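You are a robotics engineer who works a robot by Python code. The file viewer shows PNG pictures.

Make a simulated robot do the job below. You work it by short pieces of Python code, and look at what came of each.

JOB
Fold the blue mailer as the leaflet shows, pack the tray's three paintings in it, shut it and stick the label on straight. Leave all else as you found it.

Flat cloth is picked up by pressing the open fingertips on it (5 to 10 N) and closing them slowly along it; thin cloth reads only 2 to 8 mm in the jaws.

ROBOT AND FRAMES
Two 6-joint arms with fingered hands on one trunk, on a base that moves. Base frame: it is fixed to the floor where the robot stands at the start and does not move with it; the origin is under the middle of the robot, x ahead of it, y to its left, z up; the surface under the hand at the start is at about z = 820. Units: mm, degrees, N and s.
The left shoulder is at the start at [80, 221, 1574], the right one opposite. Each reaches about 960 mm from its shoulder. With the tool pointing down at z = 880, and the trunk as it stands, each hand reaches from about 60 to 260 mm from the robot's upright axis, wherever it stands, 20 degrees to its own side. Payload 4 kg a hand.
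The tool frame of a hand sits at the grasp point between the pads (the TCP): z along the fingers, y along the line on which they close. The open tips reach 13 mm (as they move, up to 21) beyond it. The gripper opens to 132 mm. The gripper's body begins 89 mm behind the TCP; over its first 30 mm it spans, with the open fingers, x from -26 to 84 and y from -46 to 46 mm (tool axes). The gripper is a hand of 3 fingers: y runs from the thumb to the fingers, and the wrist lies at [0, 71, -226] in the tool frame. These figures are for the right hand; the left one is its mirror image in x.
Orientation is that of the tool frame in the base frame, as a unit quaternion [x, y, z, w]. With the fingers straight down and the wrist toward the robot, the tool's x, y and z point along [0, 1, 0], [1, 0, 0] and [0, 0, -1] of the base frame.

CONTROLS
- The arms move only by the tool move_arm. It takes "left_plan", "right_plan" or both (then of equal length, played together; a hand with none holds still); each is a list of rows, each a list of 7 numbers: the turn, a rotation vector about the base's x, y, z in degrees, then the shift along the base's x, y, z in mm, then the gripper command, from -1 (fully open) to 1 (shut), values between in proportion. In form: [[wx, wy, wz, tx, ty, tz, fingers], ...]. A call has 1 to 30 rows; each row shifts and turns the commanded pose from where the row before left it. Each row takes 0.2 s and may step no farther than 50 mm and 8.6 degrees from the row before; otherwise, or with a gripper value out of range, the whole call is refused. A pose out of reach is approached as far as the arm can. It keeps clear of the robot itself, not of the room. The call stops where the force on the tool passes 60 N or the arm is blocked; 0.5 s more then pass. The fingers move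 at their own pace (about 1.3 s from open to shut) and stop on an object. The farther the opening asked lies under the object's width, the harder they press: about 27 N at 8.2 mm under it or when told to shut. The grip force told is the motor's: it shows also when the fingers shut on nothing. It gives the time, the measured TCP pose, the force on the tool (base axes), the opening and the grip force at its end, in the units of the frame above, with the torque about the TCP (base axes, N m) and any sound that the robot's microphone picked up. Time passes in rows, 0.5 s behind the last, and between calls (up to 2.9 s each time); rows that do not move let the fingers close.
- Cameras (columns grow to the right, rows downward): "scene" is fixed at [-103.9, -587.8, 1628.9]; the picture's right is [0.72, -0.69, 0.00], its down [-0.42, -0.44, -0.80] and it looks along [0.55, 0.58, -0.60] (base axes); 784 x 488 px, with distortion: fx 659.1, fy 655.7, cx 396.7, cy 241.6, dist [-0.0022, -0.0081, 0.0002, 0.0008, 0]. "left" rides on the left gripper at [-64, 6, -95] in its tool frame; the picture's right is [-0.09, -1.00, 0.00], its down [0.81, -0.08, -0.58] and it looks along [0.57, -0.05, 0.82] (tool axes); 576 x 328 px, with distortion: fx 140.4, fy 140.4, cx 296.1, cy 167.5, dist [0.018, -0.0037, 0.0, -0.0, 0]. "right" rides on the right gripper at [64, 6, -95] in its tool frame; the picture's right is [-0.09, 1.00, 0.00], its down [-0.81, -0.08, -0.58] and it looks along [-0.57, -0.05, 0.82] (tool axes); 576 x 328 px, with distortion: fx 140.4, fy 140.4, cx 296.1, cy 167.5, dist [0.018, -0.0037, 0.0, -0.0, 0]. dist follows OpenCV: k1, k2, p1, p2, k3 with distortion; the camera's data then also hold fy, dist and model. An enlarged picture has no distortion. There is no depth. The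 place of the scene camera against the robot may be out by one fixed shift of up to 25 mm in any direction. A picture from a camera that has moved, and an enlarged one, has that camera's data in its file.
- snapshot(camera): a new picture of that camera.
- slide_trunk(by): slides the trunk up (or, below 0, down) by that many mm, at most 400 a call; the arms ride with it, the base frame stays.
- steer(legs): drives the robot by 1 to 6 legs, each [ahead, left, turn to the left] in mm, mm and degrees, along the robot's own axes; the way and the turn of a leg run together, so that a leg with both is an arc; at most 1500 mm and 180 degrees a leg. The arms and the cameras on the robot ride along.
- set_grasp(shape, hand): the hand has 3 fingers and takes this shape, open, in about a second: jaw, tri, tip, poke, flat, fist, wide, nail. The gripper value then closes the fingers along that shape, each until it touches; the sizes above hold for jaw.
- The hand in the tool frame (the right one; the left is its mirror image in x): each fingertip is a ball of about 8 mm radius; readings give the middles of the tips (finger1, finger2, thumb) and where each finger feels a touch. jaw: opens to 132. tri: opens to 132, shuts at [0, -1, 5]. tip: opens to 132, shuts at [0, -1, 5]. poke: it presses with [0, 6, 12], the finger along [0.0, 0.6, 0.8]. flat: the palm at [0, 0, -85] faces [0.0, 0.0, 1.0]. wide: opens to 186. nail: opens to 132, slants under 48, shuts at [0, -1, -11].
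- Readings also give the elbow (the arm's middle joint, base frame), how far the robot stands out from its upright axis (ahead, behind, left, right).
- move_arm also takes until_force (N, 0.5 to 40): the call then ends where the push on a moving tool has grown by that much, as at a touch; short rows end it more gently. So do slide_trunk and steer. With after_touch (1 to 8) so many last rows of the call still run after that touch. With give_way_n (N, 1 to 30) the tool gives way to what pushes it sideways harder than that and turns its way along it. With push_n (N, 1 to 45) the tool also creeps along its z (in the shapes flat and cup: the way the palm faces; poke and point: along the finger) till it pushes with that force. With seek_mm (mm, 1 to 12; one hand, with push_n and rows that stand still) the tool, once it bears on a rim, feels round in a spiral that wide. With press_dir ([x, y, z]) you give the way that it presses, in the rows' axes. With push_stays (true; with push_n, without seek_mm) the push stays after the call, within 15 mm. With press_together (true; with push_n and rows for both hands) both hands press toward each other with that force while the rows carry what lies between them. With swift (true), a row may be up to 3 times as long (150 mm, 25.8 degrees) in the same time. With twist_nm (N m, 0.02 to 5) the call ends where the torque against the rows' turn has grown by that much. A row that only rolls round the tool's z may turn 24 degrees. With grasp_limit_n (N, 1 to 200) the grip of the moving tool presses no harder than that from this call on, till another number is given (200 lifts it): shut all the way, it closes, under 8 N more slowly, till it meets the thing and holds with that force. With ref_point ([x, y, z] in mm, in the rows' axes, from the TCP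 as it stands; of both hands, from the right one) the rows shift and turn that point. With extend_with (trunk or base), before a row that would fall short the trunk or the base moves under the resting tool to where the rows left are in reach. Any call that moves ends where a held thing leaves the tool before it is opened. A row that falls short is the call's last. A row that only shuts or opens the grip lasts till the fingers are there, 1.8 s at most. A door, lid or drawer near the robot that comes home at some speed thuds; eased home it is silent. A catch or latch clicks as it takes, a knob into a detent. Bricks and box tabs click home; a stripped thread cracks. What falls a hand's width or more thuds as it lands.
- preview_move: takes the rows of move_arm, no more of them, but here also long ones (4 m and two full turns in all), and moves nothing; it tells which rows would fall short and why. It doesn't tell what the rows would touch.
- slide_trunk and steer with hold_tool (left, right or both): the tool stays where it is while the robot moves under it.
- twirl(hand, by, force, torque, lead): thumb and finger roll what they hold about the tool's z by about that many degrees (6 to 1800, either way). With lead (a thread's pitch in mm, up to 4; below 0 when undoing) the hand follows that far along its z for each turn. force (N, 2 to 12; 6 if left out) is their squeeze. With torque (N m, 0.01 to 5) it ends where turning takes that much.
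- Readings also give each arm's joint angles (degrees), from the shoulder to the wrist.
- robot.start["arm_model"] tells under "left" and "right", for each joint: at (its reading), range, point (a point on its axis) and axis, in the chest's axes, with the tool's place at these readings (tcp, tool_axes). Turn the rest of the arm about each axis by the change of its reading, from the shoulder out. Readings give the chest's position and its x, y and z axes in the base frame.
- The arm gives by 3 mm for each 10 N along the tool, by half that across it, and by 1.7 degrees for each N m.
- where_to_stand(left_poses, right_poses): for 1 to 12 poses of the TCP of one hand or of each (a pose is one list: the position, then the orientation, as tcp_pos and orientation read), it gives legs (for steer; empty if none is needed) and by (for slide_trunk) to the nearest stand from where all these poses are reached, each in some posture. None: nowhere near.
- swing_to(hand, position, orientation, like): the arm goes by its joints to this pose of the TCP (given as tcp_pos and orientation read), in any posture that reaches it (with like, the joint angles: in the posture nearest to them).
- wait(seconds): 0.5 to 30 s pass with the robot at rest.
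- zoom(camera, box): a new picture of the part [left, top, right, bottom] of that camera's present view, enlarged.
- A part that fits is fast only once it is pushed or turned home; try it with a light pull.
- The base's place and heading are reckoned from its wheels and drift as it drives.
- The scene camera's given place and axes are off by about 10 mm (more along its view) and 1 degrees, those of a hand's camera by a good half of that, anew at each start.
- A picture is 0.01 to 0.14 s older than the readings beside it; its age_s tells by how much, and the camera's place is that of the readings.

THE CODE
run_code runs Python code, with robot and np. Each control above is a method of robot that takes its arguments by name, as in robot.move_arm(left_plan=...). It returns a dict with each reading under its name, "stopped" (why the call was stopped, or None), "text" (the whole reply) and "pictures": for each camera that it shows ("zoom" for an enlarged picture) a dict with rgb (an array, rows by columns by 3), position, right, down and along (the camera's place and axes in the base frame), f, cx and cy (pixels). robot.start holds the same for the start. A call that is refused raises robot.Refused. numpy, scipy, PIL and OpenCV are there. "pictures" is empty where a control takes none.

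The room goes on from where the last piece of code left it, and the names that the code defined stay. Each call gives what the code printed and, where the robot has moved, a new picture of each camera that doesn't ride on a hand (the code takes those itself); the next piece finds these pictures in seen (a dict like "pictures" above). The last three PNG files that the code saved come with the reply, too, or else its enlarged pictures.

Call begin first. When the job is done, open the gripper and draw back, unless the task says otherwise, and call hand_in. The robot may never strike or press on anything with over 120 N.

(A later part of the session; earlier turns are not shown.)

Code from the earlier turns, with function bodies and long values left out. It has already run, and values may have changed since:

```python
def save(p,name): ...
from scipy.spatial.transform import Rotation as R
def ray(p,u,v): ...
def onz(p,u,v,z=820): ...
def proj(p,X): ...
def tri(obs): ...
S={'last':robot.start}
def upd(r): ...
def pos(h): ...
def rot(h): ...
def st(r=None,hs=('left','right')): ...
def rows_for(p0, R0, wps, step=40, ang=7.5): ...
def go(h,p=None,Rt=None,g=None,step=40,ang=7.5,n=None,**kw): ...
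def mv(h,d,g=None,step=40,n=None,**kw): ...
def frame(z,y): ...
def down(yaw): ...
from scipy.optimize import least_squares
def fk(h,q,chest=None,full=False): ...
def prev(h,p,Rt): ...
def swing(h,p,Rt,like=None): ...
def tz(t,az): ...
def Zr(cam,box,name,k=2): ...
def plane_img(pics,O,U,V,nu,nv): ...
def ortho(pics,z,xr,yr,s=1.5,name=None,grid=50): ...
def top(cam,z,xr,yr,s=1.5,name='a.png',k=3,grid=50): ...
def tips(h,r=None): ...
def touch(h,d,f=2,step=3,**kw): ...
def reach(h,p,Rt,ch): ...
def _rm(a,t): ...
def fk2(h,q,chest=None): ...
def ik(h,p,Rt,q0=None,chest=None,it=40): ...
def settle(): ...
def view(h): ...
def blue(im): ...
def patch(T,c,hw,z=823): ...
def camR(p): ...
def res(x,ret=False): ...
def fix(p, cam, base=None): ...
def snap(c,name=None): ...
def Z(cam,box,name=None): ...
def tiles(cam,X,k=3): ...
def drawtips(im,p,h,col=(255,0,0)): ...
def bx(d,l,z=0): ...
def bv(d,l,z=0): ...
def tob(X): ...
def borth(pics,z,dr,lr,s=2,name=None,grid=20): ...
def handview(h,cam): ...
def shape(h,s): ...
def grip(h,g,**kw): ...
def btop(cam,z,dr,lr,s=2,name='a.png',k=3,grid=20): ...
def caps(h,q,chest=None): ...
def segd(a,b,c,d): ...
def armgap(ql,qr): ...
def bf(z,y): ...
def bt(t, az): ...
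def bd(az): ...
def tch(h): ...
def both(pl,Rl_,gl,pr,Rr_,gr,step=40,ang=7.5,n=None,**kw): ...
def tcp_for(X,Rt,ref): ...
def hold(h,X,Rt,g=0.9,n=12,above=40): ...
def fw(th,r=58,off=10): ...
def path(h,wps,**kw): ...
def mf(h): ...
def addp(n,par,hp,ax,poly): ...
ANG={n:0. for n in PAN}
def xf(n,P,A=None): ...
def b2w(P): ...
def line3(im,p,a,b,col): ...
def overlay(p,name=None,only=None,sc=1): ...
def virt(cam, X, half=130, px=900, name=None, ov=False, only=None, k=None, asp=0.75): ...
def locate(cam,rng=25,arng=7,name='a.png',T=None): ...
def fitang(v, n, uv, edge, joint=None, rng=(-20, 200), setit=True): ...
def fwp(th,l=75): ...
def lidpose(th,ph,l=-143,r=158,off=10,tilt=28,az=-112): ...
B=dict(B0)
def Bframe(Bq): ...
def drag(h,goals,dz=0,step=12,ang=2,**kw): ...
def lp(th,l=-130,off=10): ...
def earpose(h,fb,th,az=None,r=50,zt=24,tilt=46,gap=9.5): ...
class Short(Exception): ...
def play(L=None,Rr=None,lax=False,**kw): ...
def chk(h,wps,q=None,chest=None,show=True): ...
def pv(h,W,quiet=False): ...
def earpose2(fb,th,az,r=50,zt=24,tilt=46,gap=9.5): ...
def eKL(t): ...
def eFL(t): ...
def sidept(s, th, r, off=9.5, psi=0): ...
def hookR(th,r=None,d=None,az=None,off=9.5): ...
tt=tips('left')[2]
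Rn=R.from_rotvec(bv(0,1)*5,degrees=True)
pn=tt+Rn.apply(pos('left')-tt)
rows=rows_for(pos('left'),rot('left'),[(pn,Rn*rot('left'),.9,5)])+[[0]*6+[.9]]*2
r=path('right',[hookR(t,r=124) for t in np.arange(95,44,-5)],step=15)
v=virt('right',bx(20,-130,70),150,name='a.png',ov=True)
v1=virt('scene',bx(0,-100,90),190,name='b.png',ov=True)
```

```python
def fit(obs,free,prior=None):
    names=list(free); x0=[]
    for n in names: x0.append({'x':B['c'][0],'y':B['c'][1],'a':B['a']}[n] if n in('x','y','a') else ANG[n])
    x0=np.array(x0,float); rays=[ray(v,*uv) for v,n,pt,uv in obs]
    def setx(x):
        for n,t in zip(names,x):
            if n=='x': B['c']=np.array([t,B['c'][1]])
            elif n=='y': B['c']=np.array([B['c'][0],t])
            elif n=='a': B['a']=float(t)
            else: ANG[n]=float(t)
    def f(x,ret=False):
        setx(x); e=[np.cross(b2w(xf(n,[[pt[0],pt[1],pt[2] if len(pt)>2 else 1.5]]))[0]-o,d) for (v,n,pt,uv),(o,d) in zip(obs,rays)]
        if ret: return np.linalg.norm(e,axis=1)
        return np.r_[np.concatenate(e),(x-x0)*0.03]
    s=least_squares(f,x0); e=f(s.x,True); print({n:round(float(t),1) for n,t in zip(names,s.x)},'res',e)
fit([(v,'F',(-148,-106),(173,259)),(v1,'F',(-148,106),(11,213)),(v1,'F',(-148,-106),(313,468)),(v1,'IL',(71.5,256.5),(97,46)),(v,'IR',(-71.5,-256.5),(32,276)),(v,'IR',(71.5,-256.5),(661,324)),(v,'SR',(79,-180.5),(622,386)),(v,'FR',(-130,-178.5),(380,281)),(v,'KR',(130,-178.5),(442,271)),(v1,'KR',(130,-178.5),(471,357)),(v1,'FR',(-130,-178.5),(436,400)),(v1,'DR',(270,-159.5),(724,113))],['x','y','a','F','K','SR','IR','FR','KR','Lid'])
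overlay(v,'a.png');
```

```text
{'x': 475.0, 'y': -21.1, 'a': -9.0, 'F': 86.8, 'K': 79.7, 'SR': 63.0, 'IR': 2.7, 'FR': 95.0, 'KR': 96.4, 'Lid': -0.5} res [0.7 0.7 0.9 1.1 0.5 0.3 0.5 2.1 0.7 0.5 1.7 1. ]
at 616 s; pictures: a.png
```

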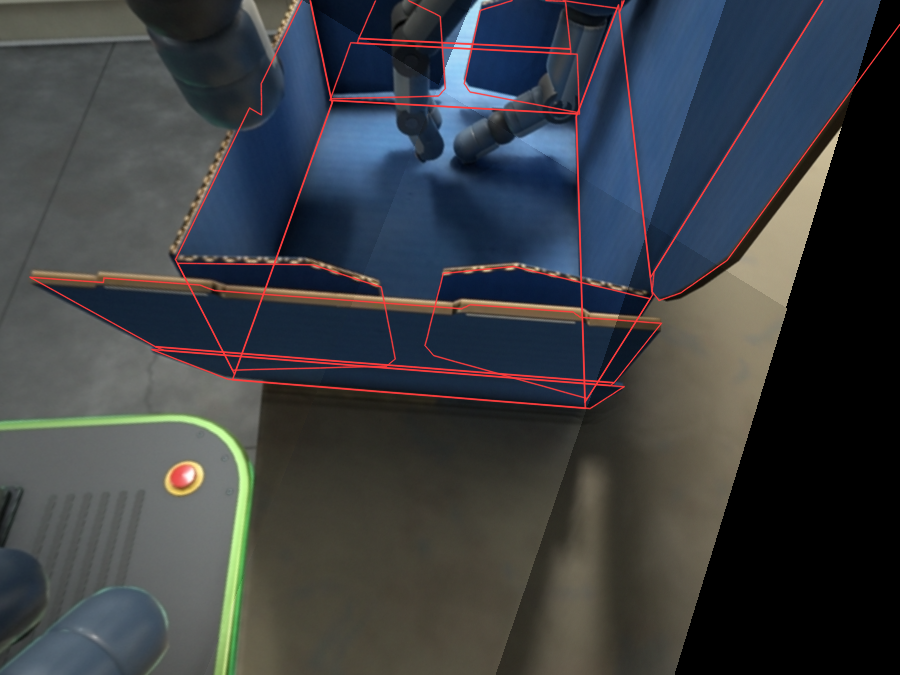

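```python
def inner_pt(psi,r,th=90,off=9.5):
    dr=lambda a:np.array([-np.cos(np.radians(a)),np.sin(np.radians(a))])
    a=th+psi; return np.array([0,1.5])+71.5*dr(th)+6.5*dr(th+psi/2)+r*dr(a)+off*dr(a-90)
def twopt(h,s,Pin,Pout,d,az=90,thumb_in=True):
    # Pin/Pout: (u,z) of the inner and the outer tip(s)
    D=np.array(Pin)-Pout; L=np.linalg.norm(D); w=max(L-17,0); tau=np.degrees(np.arctan2(D[1],D[0]))
    a=-s*az; Rt=bf(bt(tau,a),bd(a+180) if thumb_in else bd(a)); M=(np.array(Pin)+Pout)/2
    return (bx(d,s*(109-M[0]),M[1])-Rt.apply([0,-.5,4.5]),Rt,float(np.clip(1-w/66,-1,1)),None)
def roll_pts(th,psi):
    r=np.interp(psi,[100,180],[52,40]); Pin=inner_pt(psi,r,th)
    if psi<=90:
        tau=np.radians(29); Pout=Pin-75.7*np.array([np.cos(tau),np.sin(tau)])
        if psi>80: Pout[0]=min(Pout[0],-9.5)
    else: Pout=np.array([-9.5,np.interp(psi,[90,120,150,180],[50,45,39,34])])
    return Pin,Pout
def rollR(th,psi,d=-14): return twopt('right',-1,*roll_pts(th,psi),d,az=85)
seq=[(52,0),(62,5),(72,15),(82,25),(90,35),(90,50),(90,70),(90,90),(90,120),(90,150),(90,180)]
for a in seq: print(a,roll_pts(*a),round(rollR(*a)[2],2))
Q=chk('right',[rollR(*a) for a in seq]); print([armgap(S['last']['left_joint angles'],q) for q in Q])
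```

```text
(52, 0) (array([-87.5,  98.1]), array([-153.7,   61.4])) 0.11
(62, 5) (array([-65.4, 114.7]), array([-131.6,   78. ])) 0.11
(72, 15) (array([-35.5, 127.3]), array([-101.7,   90.6])) 0.11
(82, 25) (array([ -3.3, 131.3]), array([-69.5,  94.6])) 0.11
(90, 35) (array([ 24. , 127.2]), array([-42.2,  90.5])) 0.11
(90, 50) (array([ 36.5, 119.6]), array([-29.7,  82.9])) 0.11
(90, 70) (array([ 49.3, 105. ]), array([-16.9,  68.3])) 0.11
(90, 90) (array([56.6, 87.1]), array([-9.6, 50.4])) 0.11
(90, 120) (array([52.8, 60. ]), array([-9.5, 45. ])) 0.29
(90, 150) (array([36.8, 40.9]), array([-9.5, 39. ])) 0.56
(90, 180) (array([16., 33.]), array([-9.5, 34. ])) 0.87
[ -14. -232.   83.] [  32.    -2.9    0.    98.    69.4 -108.7   88.5] 0.0
[ -14. -210.  100.] [  28.7   -4.1    0.   102.1   70.2 -106.6   92.4] 0.0
[ -14. -180.  113.] [  24.    -5.4    0.   105.4   70.4 -102.9   96.1] 0.0
[ -14. -148.  117.] [ 18.8  -6.4   0.  107.1  69.9 -98.3  98.5] 0.0
[ -14. -121.  113.] [ 14.2  -7.    0.  107.   69.2 -93.8  99.4] 0.0
[ -14. -108.  105.] [ 12.1  -7.2   0.  105.9  68.8 -91.4  99. ] 0.0
[-14. -95.  90.] [  9.9  -7.3   0.  103.6  68.6 -88.5  97.5] 0.0
[-14. -88.  72.] [  8.6  -7.3   0.  100.6  68.6 -86.2  95.2] 0.0
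[-14. -89.  57.] [  0.4  -6.1   0.  103.4  51.8 -83.7 104.2] 0.0
[-14. -96.  44.] [ -5.   -4.5   0.  103.   39.8 -84.  110. ] 0.0
[ -14. -106.   38.] [ -6.2  -3.9   0.  102.3  35.2 -84.8 111.2] 0.0
[(226, 'wrist', 'palm'), (201, 'wrist', 'palm'), (170, 'wrist', 'palm'), (138, 'wrist', 'palm'), (112, 'wrist', 'palm'), (102, 'wrist', 'palm'), (93, 'wrist', 'palm'), (93, 'wrist', 'palm'), (67, 'wrist', 'palm'), (57, 'wrist', 'palm'), (60, 'wrist', 'palm')]
at 616 s; pictures: none, as the robot has not moved
```

```python
p,Rt,g,_=rollR(52,0)
W=[(bx(-20,-255,150),Rt,-0.2,None)]; chk('right',W+[(p+bv(0,-12,10),Rt)])
path('right',W,step=20); shape('right','jaw'); grip('right',g)
r=path('right',[(p+bv(0,-12,25),Rt,g,None),(p,Rt,g,None)],step=10,until_force=3); print(r['stopped'],tob(tips('right')),tch('right'))
for seq in ([(57,2),(62,5),(67,10),(72,15),(77,20),(82,25),(86,30),(90,35)],[(90,t) for t in range(42,92,8)]):
    r=path('right',[rollR(*a) for a in seq],step=8)
    print(seq[-1],r['stopped'],mf('right'),mf('left'),tch('right'),tob(tips('right')).tolist())
ANG.update(SR=90,PR=45,IR=45)
overlay(snap('right'),'right.png',sc=2)
v=virt('left',bx(0,-106,50),130,name='a.png',ov=True)
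v1=virt('scene',bx(0,-100,60),170,name='b.png',ov=True)
```

```text
[ -20. -255.  150.] [  35.6   -1.5    0.   107.7   73.9 -115.    98.6] 3.1
[ -14. -244.   93.] [  33.7   -2.2    0.    98.9   69.9 -110.9   89.4] 0.0
!! ['right hand out of reach, approached as far as the arm can: row 3 (row 3: joint 5 at its end (1 is at the shoulder); short by 4.0 mm and 1.0 degrees)']
Traceback (most recent call last):
  File "code86", line 4, in <module>
    path('right',W,step=20); shape('right','jaw'); grip('right',g)
    ~~~~^^^^^^^^^^^^^^^^^^^
  File "code38", line 4, in path
    return play(**{('L' if h=='left' else 'Rr'):rows},**kw)
  File "code70", line 13, in play
    if not lax: raise Short(short[0])
                ^^^^^^^^^^^^^^^^^^^^^
Short: right hand out of reach, approached as far as the arm can: row 3 (row 3: joint 5 at its end (1 is at the shoulder); short by 4.0 mm and 1.0 degrees)
at 618 s; pictures: scene
```

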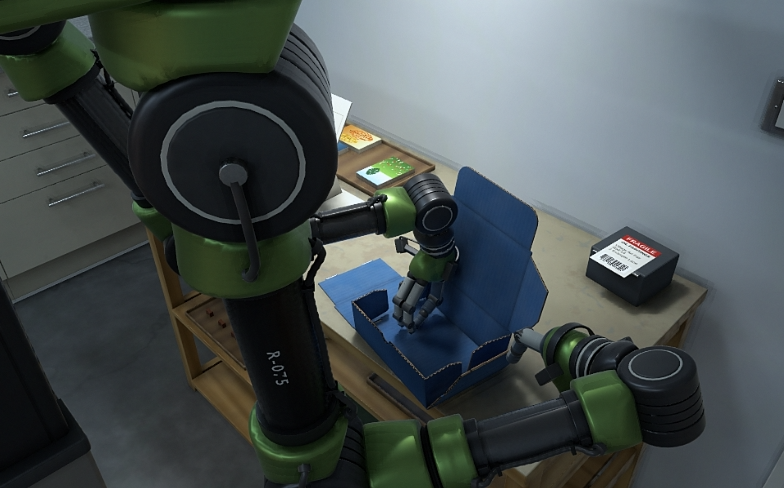

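```python
shape('right','jaw'); grip('right',g)
r=path('right',[(p+bv(0,-10,20),Rt,g,None),(p,Rt,g,None)],step=10,until_force=3); print(r['stopped'],tob(tips('right')),tch('right'))
for seq in ([(57,2),(62,5),(67,10),(72,15),(77,20),(82,25),(86,30),(90,35)],[(90,t) for t in range(42,92,8)]):
    r=path('right',[rollR(*a) for a in seq],step=8)
    print(seq[-1],r['stopped'],mf('right'),mf('left'),tch('right'),tob(tips('right')))
ANG.update(SR=90,PR=45,IR=45)
overlay(snap('right'),'right.png',sc=2)
v=virt('left',bx(0,-106,50),130,name='a.png',ov=True)
v1=virt('scene',bx(0,-100,60),170,name='b.png',ov=True)
```

```text
None [[  -5.  -261.9   60.4]
 [ -29.7 -260.4   60.4]
 [ -11.8 -196.7   97.7]] None
(90, 35) None [-0.2 -2.1  0. ] [-3.   1.3 17.1] [None, None, [-16.7, -78.6, 120.6]] [[  -6.3 -152.1   91.4]
 [ -30.9 -150.4   91.6]
 [ -12.4  -86.6  127.6]]
(90, 90) None [ 0.  -0.9  3.2] [-2.5  1.5 17.4] [None, None, [-10.8, -51.0, 80.2]] [[  -4.2 -118.3   49.8]
 [ -28.9 -116.6   49.8]
 [ -10.6  -51.4   87.8]]
at 634 s; pictures: scene, right.png, a.png, b.png
```

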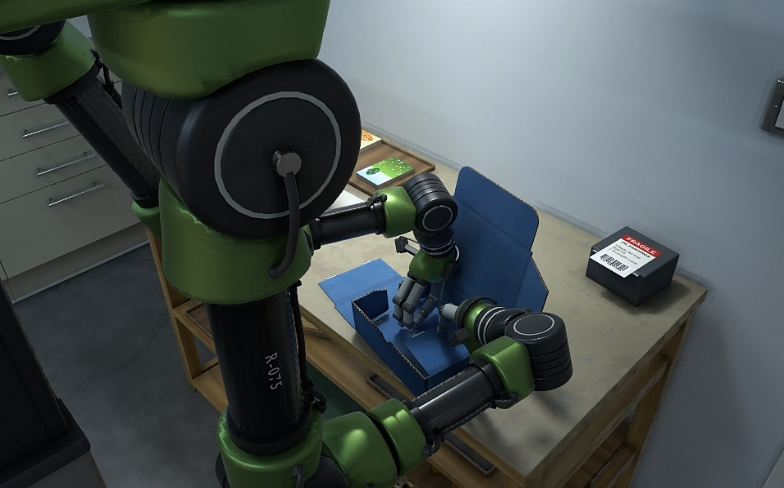

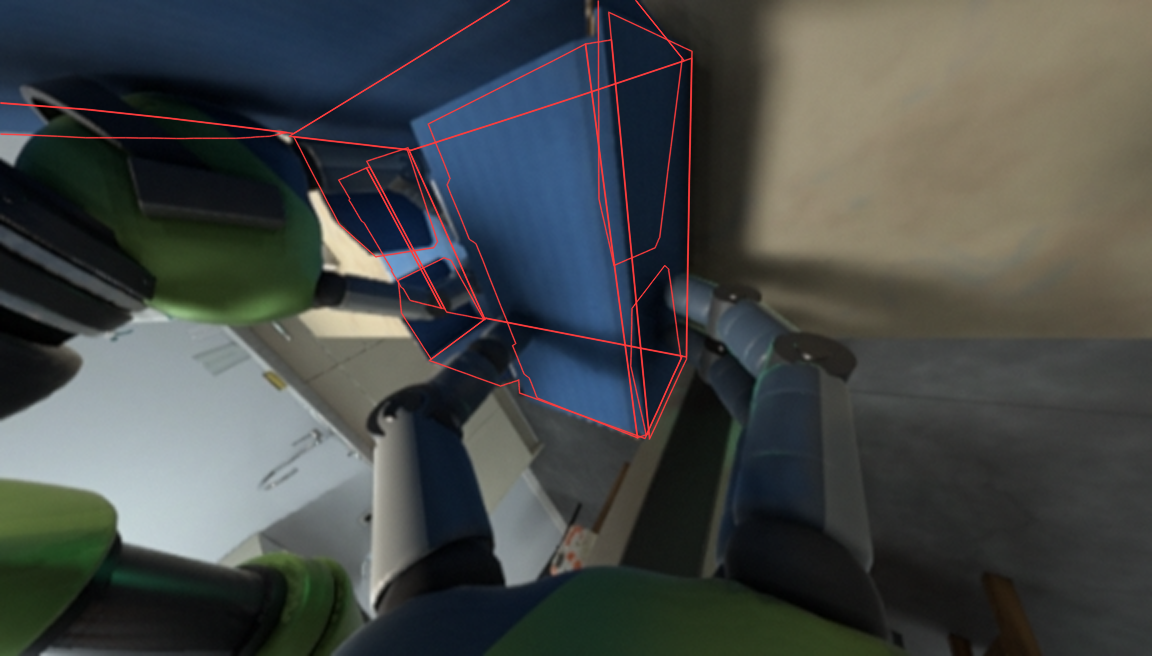

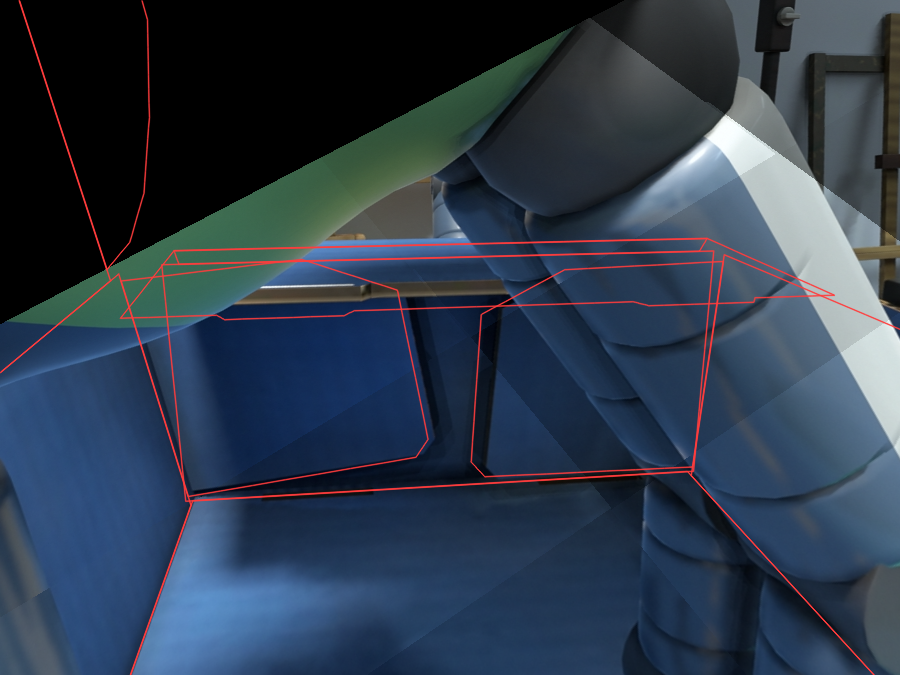

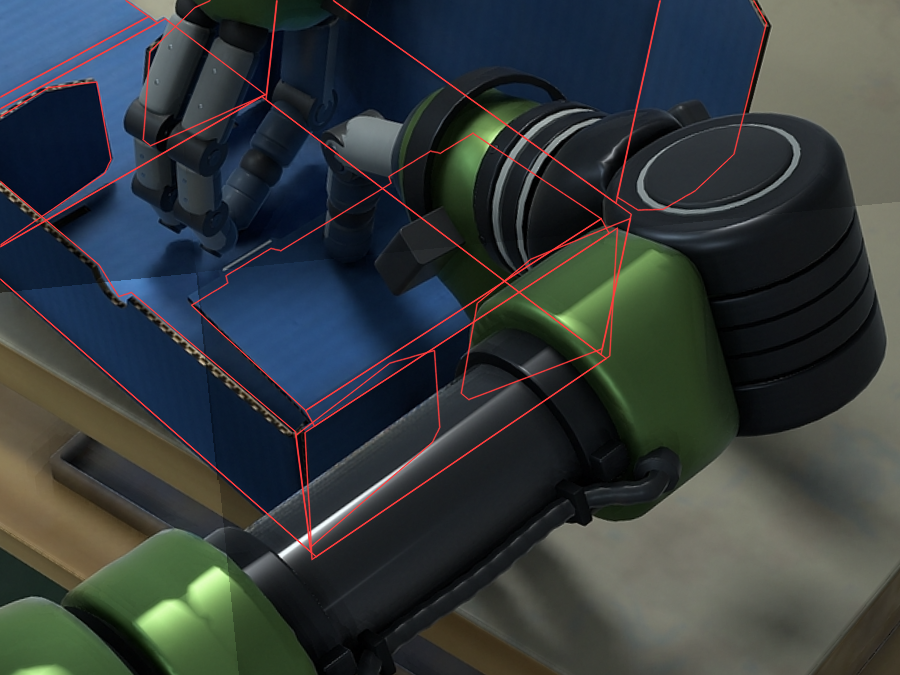

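```python
for seq in ([100,110,120],[130,140,150]):
    r=path('right',[rollR(90,t) for t in seq],step=5,ang=3)
    print(seq[-1],r['stopped'],mf('right'),mf('left'),tch('right'),tob(tips('right')),S['last']['right_grip_width'],S['last']['right_grasp_force'])
ANG.update(SR=90,PR=75,IR=75)
overlay(snap('right'),'right.png',sc=2)
v=virt('left',bx(0,-106,40),130,name='a.png',ov=True)
v1=virt('scene',bx(0,-100,60),170,name='b.png',ov=False)
```

```text
120 None [ 0.6 -0.2  4.1] [-2.7  0.5 17. ] [None, None, [-10.9, -60.3, 53.9]] [[  -4.4 -118.    44.8]
 [ -28.9 -115.5   44.9]
 [ -11.2  -56.7   60.3]] 46.7 0.8
150 stopped in row 6 (right hand): the held thing left the tool; the commanded pose is now the measured one [-0.2  2.3  4.2] [-2.9  0.3 16.4] [None, None, [-10.5, -65.7, 48.5]] [[  -3.2 -117.6   46.9]
 [ -27.2 -116.    47. ]
 [ -10.7  -62.    54. ]] 43.0 4.7
at 639 s; pictures: scene, right.png, a.png, b.png
```

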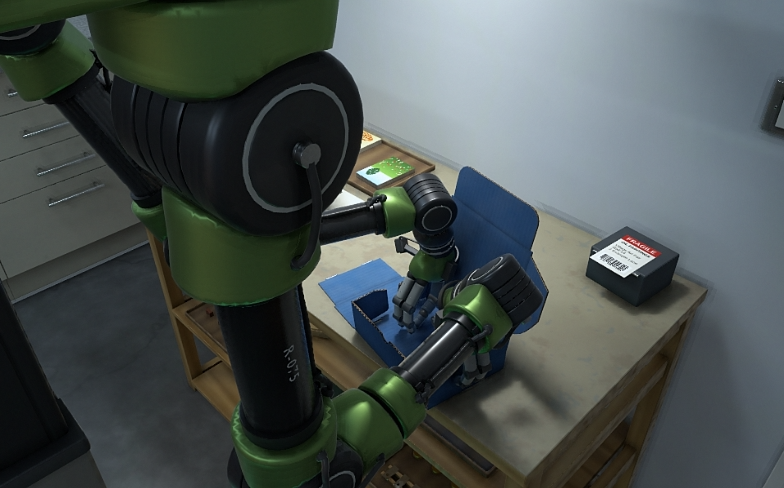

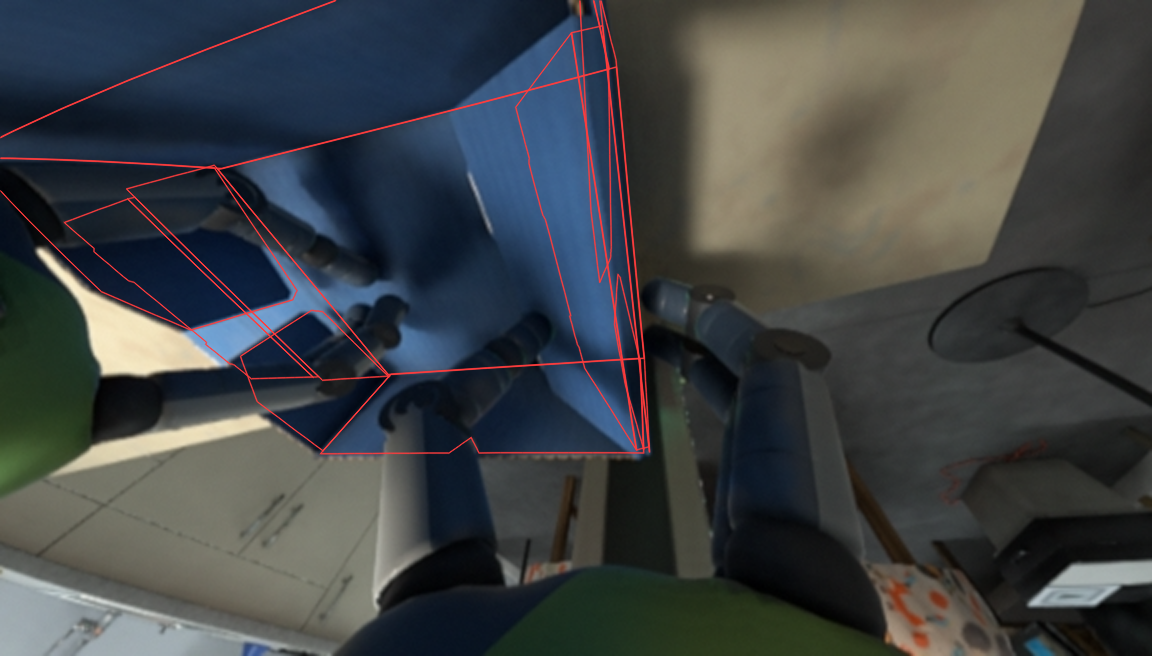

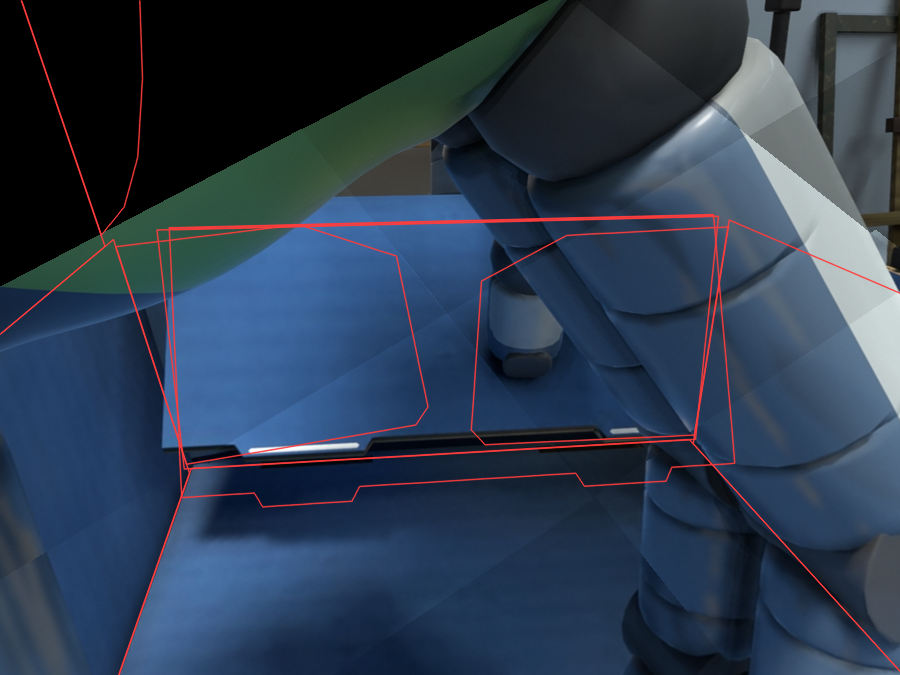

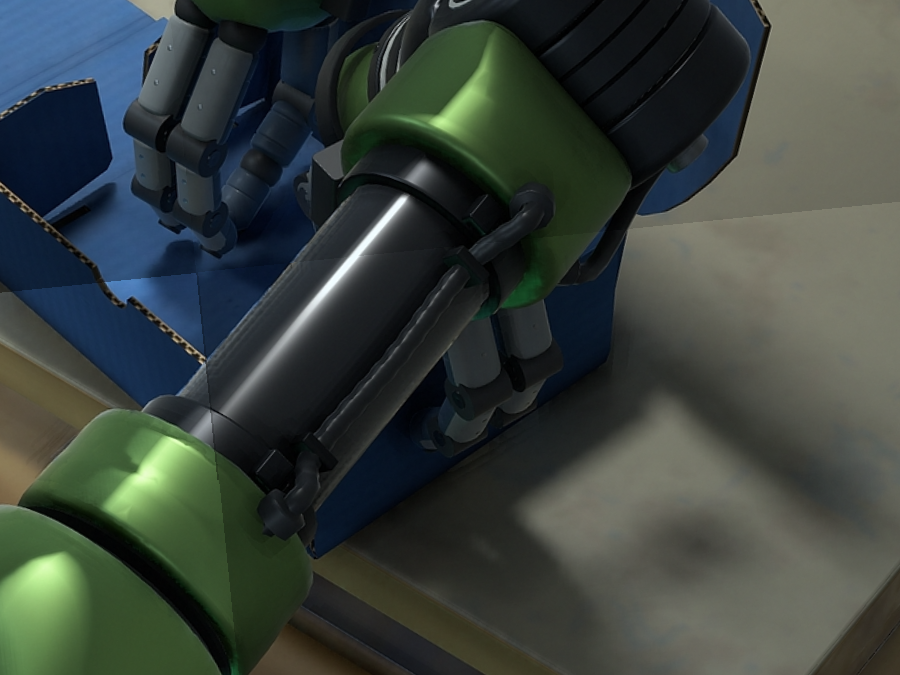

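```python
def goto(h,w,tries=4,**kw):
    for i in range(tries):
        r=path(h,[w],**dict(kw))
        if not(r['stopped'] and 'held thing' in r['stopped']): break
    return r
def rep(h,tag=''):
    L=S['last']; print(tag,S['mv']['stopped'],'F',mf(h),'touch',tch(h),'tips',np.round(tob(tips(h))[:,1:],1).tolist(),'w',L[h+'_grip_width'],'g',L[h+'_grasp_force'])
for t in (140,150,160):
    goto('right',rollR(90,t),step=5,ang=3); rep('right',t)
ANG.update(SR=90,PR=80,IR=80)
overlay(snap('right'),'right.png',sc=2)
v=virt('left',bx(0,-106,40),130,name='a.png',ov=False)
```

```text
140 None F [0.5 2.5 7.3] touch [None, [-26.8, -109.1, 41.3], [-12.1, -69.3, 43.9]] tips [[-117.0, 42.0], [-117.3, 41.2], [-65.0, 47.8]] w 39.1 g 4.4
150 None F [ 2.1  5.1 13.8] touch [None, None, [-12.1, -70.1, 44.0]] tips [[-117.9, 43.4], [-116.4, 42.5], [-64.0, 48.4]] w 39.7 g 5.0
160 None F [ 0.   8.7 17.2] touch [None, None, [-11.2, -71.1, 41.0]] tips [[-121.7, 42.1], [-120.3, 41.2], [-67.7, 42.4]] w 40.4 g 5.0
at 654 s; pictures: scene, right.png, a.png
```

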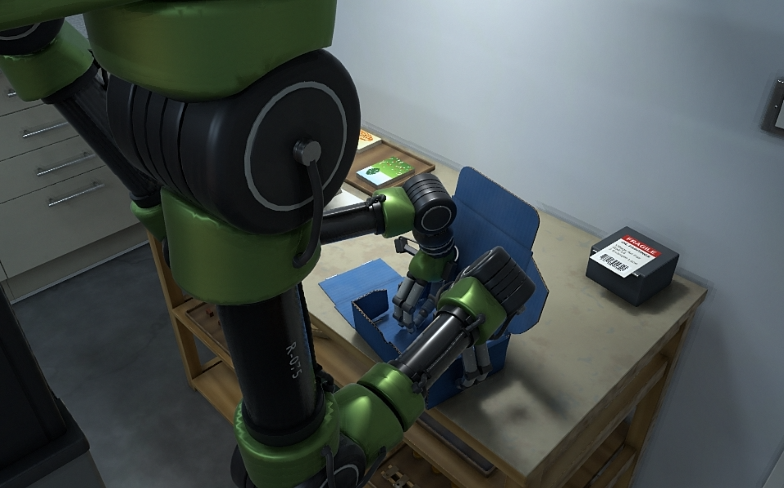

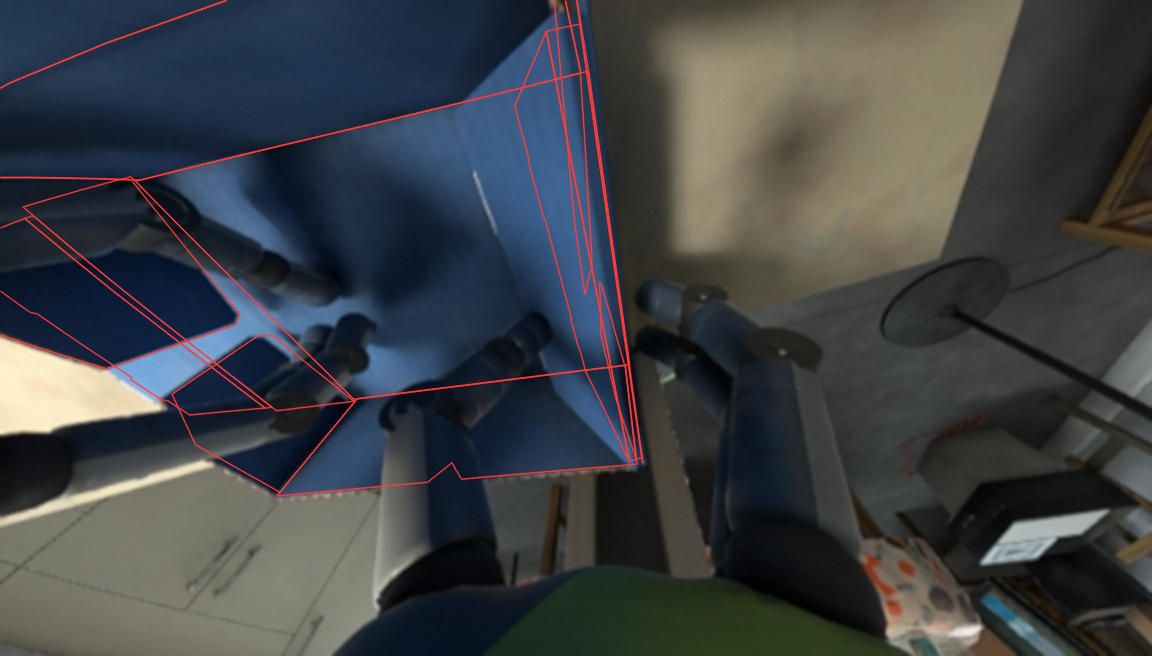

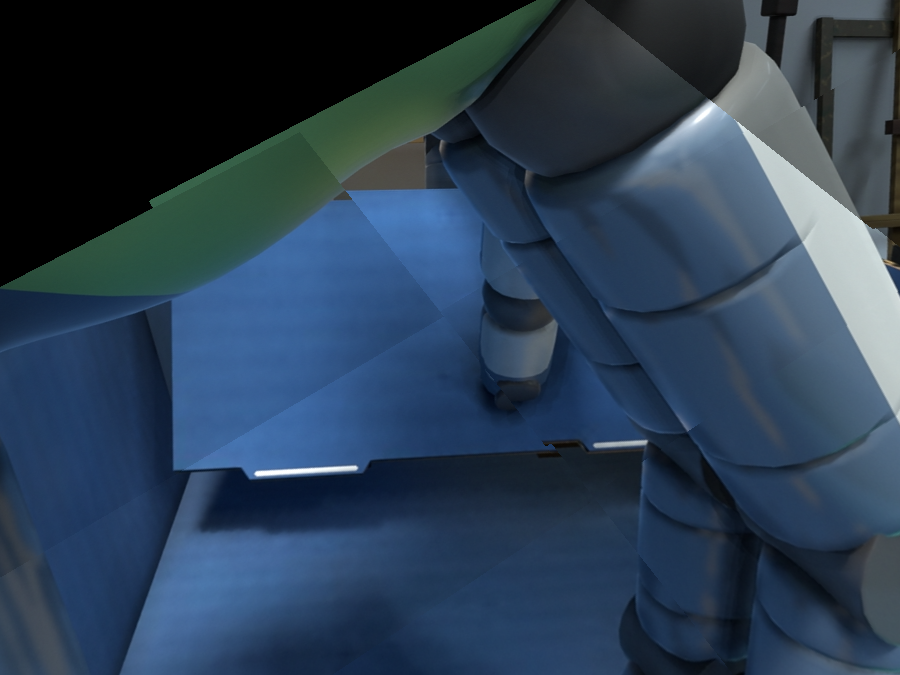

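```python
for t in (135,115,90,70):
    goto('right',rollR(90,t),step=6,ang=4); rep('right',t)
ANG.update(SR=90,PR=45,IR=45)
v=virt('left',bx(0,-106,50),110,name='a.png',ov=False)
v2=virt('right',bx(20,-100,60),110,name='b.png',ov=False)
print(mf('left'),tch('left'))
```

```text
135 None F [2.6 4.4 6.4] touch [None, None, [-9.6, -69.7, 39.2]] tips [[-120.6, 35.6], [-119.7, 36.6], [-64.5, 42.8]] w 37.5 g 0.1
115 None F [-0.3 -0.2  0.2] touch [None, None, [-12.2, -62.3, 56.5]] tips [[-124.0, 45.3], [-121.9, 45.0], [-59.1, 64.5]] w 49.7 g 0.1
90 None F [-0.2 -1.3 -0.7] touch [None, [-28.7, -110.1, 46.6], None] tips [[-118.1, 46.8], [-116.3, 47.0], [-50.7, 84.6]] w 59.2 g 0.0
70 None F [-0.1 -0.5 -0.6] touch None tips [[-125.8, 66.9], [-124.2, 67.0], [-58.3, 104.7]] w 59.1 g 0.1
[-3.7  1.9 19.1] [None, None, [12.6, 50.2, 2.4]]
at 663 s; pictures: scene, a.png, b.png
```

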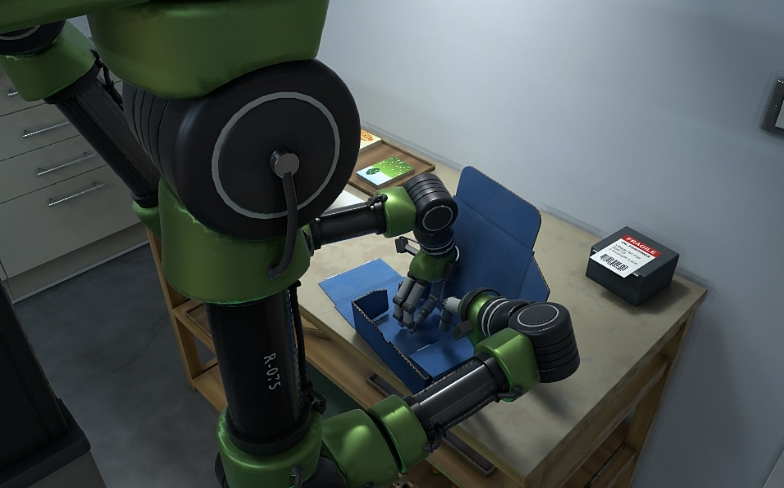

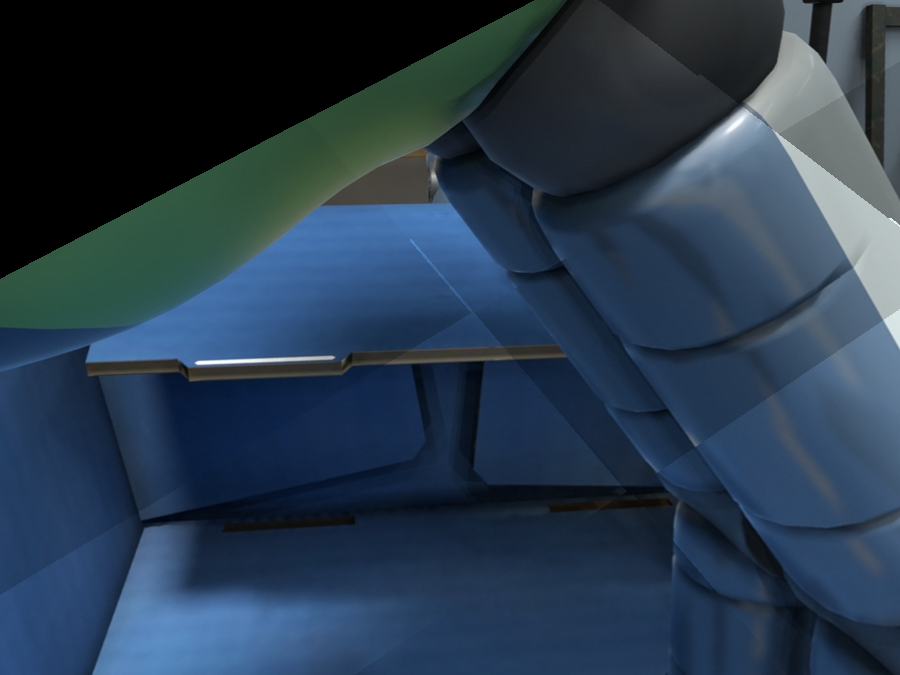

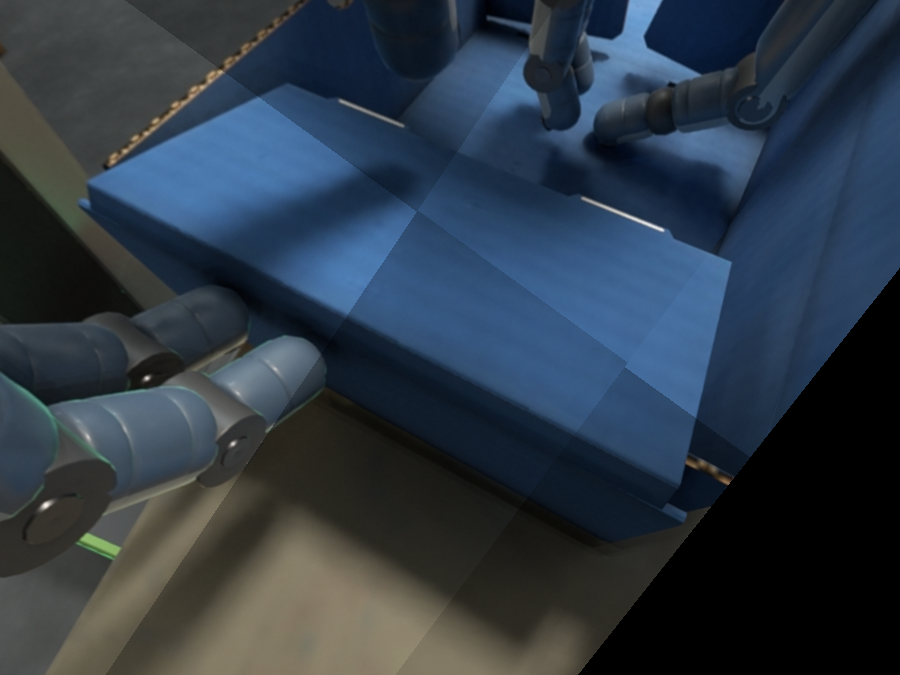

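```python
go('left',pos('left')+bv(-10,0,10),step=6)
Rh=bf(bt(0,0),bd(186))
chk('left',[(bx(-6,52,30),Rh)])
go('left',bx(-6,52,30),Rh,step=8,ang=4)
r=touch('left',[0,0,-16],2,2)
r=play(L=[[0]*6+[.9]]*4,push_n=18,push_stays=True,press_dir=[0,0,-1]); print(r['left_force'],tch('left'))
ANG.update(SR=78,PR=10,IR=100,K=85)
v=virt('left',bx(0,-106,50),130,name='a.png',ov=False)
v2=virt('right',bx(20,-100,60),130,name='b.png',ov=True)
v1=virt('scene',bx(0,0,90),200,name='c.png',ov=True)
```

```text
[-6. 52. 30.] [ -29.4   -0.8    0.    97.   -19.   -60.7 -149.5] 0.0
[-2.0, 4.3, 17.1] [[-17.8, 63.4, 3.6], [-15.1, 40.3, 3.8], [7.1, 54.4, 3.7]]
at 671 s; pictures: scene, a.png, b.png, c.png
```

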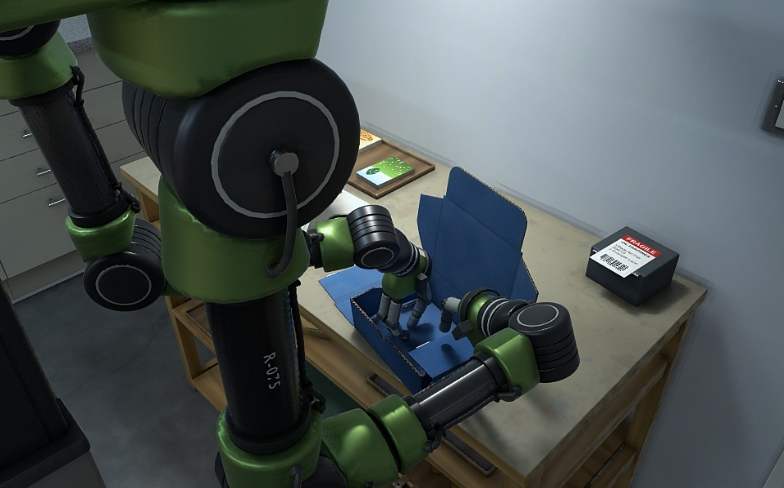

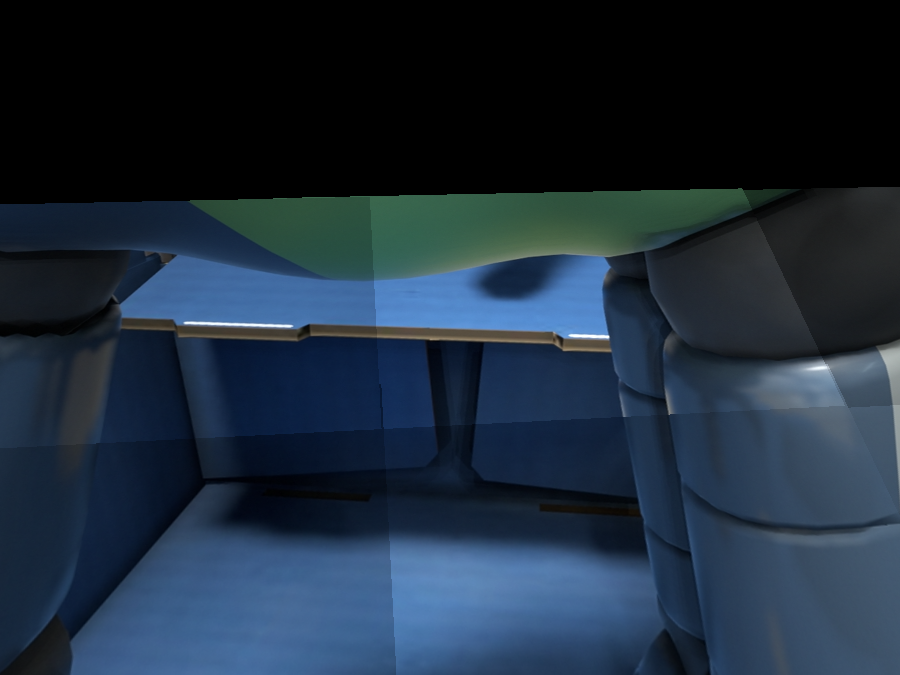

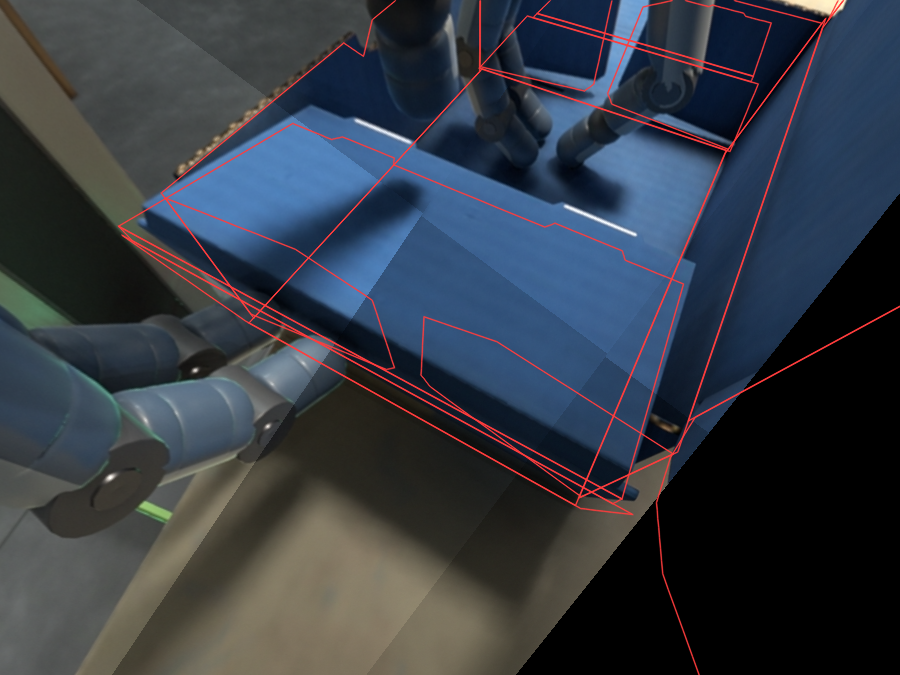

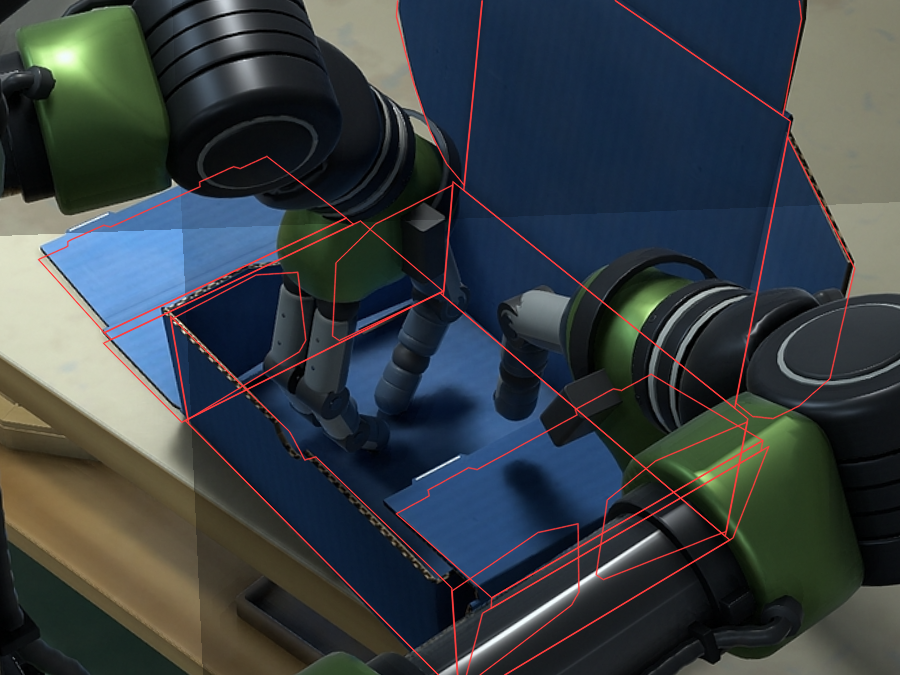

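```python
fit([(v2,'F',(-148,-106),(179,173)),(v1,'F',(-148,106),(166,310)),(v1,'F',(-148,-106),(445,581)),(v1,'IL',(-71.5,256.5),(41,247)),(v2,'IR',(-71.5,-256.5,0),(311,105)),(v2,'IR',(71.5,-256.5,0),(695,263)),(v2,'SR',(79,-180.5),(635,495)),(v2,'SR',(-79,-180.5),(140,222)),(v1,'IR',(-71.5,-256.5,0),(386,501)),(v2,'IR',(74.5,-187,0),(630,470)),(v1,'DR',(270,-159.5),(852,264)),(v2,'K',(148,-106),(678,430))],['x','y','a','F','K','SR','PR','IR','Lid'])
T=locate('left',name=None,rng=3,arng=1.5)
overlay(v2,'b.png'); overlay(v,'a.png');
```

```text
{'x': 477.5, 'y': -16.2, 'a': -9.8, 'F': 86.4, 'K': 86.2, 'SR': 78.0, 'PR': 28.3, 'IR': 81.4, 'Lid': -3.5} res [2.4 1.8 2.  0.9 1.2 0.7 0.6 0.6 1.2 0.7 1.6 0.8]
B {'c': array([482.7, -14.8]), 'a': np.float64(-10.648038486273249)} shift [ 4.9  2.2 -0.8] scores [0.0, 0.0, 0.18000000715255737, 0.1899999976158142]
at 671 s; pictures: b.png, a.png
```

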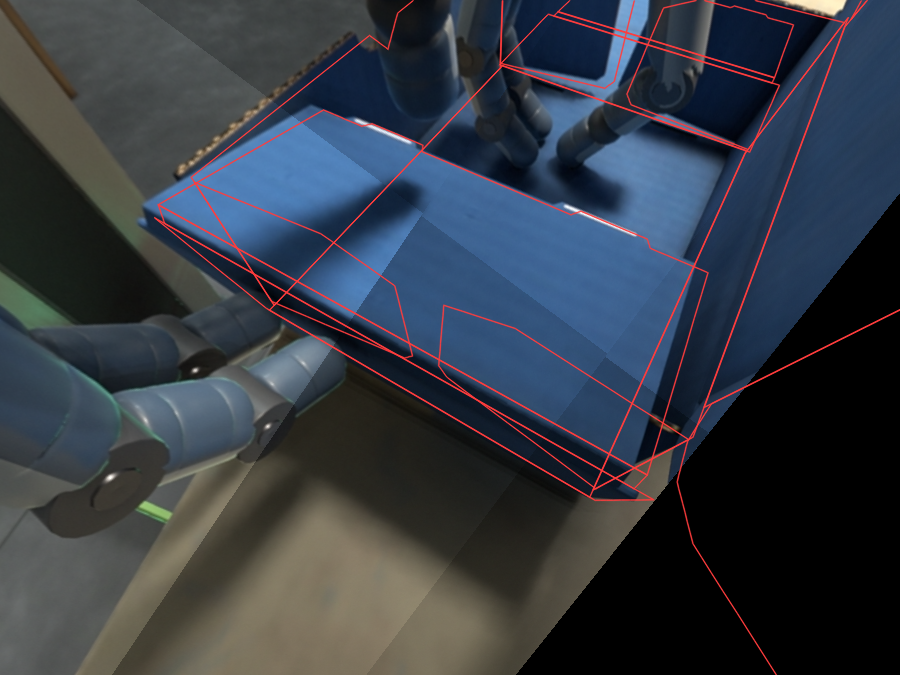

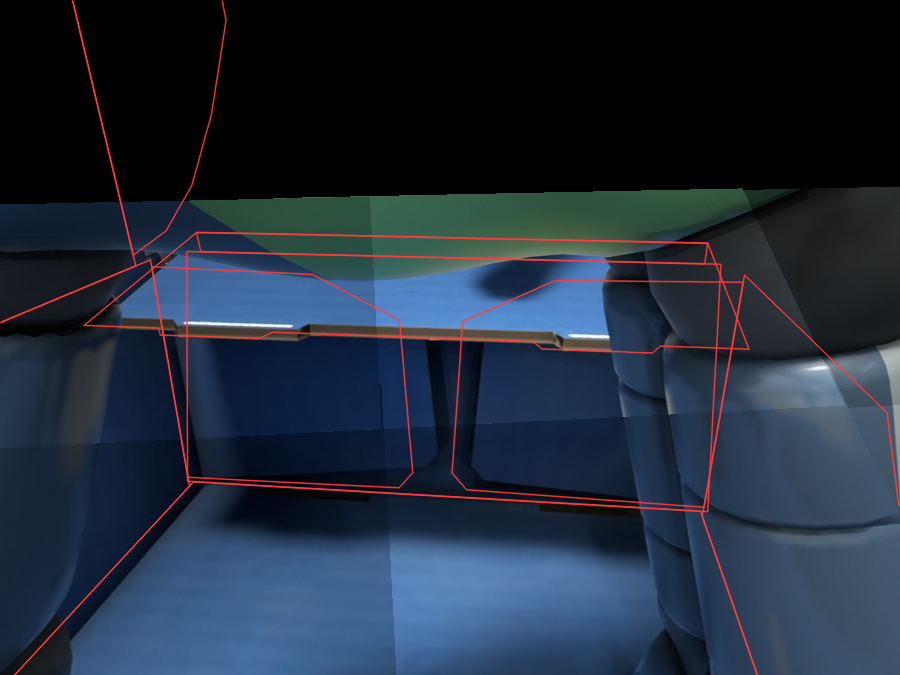

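```python
B['c']=np.array([477.5,-16.2]); B['a']=-9.8
fit([(v2,'F',(-148,-106),(179,173)),(v1,'F',(-148,106),(166,310)),(v1,'F',(-148,-106),(445,581)),(v1,'IL',(-71.5,256.5),(41,247)),(v,'base',(25,-102,3),(368,497)),(v,'base',(-25,-102,3),(540,508)),(v,'base',(75.5,-104,3),(204,483))],['x','y','a','F'])
def roll_pts(th,psi):
    r=np.interp(psi,[100,180],[55,46]); Pin=inner_pt(psi,r,th)+[0,np.interp(psi,[90,180],[3,2])]
    if psi<=90:
        tau=np.radians(29); Pout=Pin-77*np.array([np.cos(tau),np.sin(tau)])
        if psi>80: Pout[0]=-9.0
    else: Pout=np.array([-9.0,np.interp(psi,[90,120,150,180],[54,48,39,30])])
    return Pin,Pout
for t in (90,105,120,130,140):
    goto('right',rollR(90,t),step=5,ang=3,grasp_limit_n=15); rep('right',t)
    if np.linalg.norm(mf('right'))>11: break
v=virt('left',bx(0,-106,40),130,name='a.png',ov=False)
v2=virt('right',bx(20,-100,60),130,name='b.png',ov=False)
```

```text
{'x': 476.6, 'y': -15.8, 'a': -9.9, 'F': 87.2} res [2.  2.1 2.4 1.1 0.6 1.6 0.7]
90 None F [-0.2 -0.8  0. ] touch [None, [-28.3, -109.8, 52.3], None] tips [[-118.7, 51.6], [-115.9, 51.8], [-48.0, 90.5]] w 61.4 g 0.0
105 None F [-0.  -1.1 -0.6] touch [None, [-27.9, -111.4, 48.0], None] tips [[-120.5, 48.8], [-118.3, 48.8], [-49.9, 73.1]] w 57.2 g 0.1
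120 None F [-0.2 -2.4  1.2] touch [[-6.2, -107.7, 51.5], [-29.0, -106.7, 51.0], None] tips [[-114.9, 51.7], [-113.1, 51.1], [-59.2, 64.5]] w 42.0 g 0.8
130 None F [0.3 0.1 0.8] touch [None, [-27.4, -108.6, 43.4], [-11.2, -59.8, 45.4]] tips [[-118.3, 43.4], [-116.8, 43.3], [-55.3, 51.6]] w 45.1 g 0.0
140 None F [ 0.5 -0.9  1.9] touch [None, [-27.5, -105.3, 41.8], [-11.6, -73.5, 40.7]] tips [[-113.2, 39.7], [-111.8, 41.5], [-66.5, 45.2]] w 29.6 g 0.9
at 681 s; pictures: scene, a.png, b.png
```

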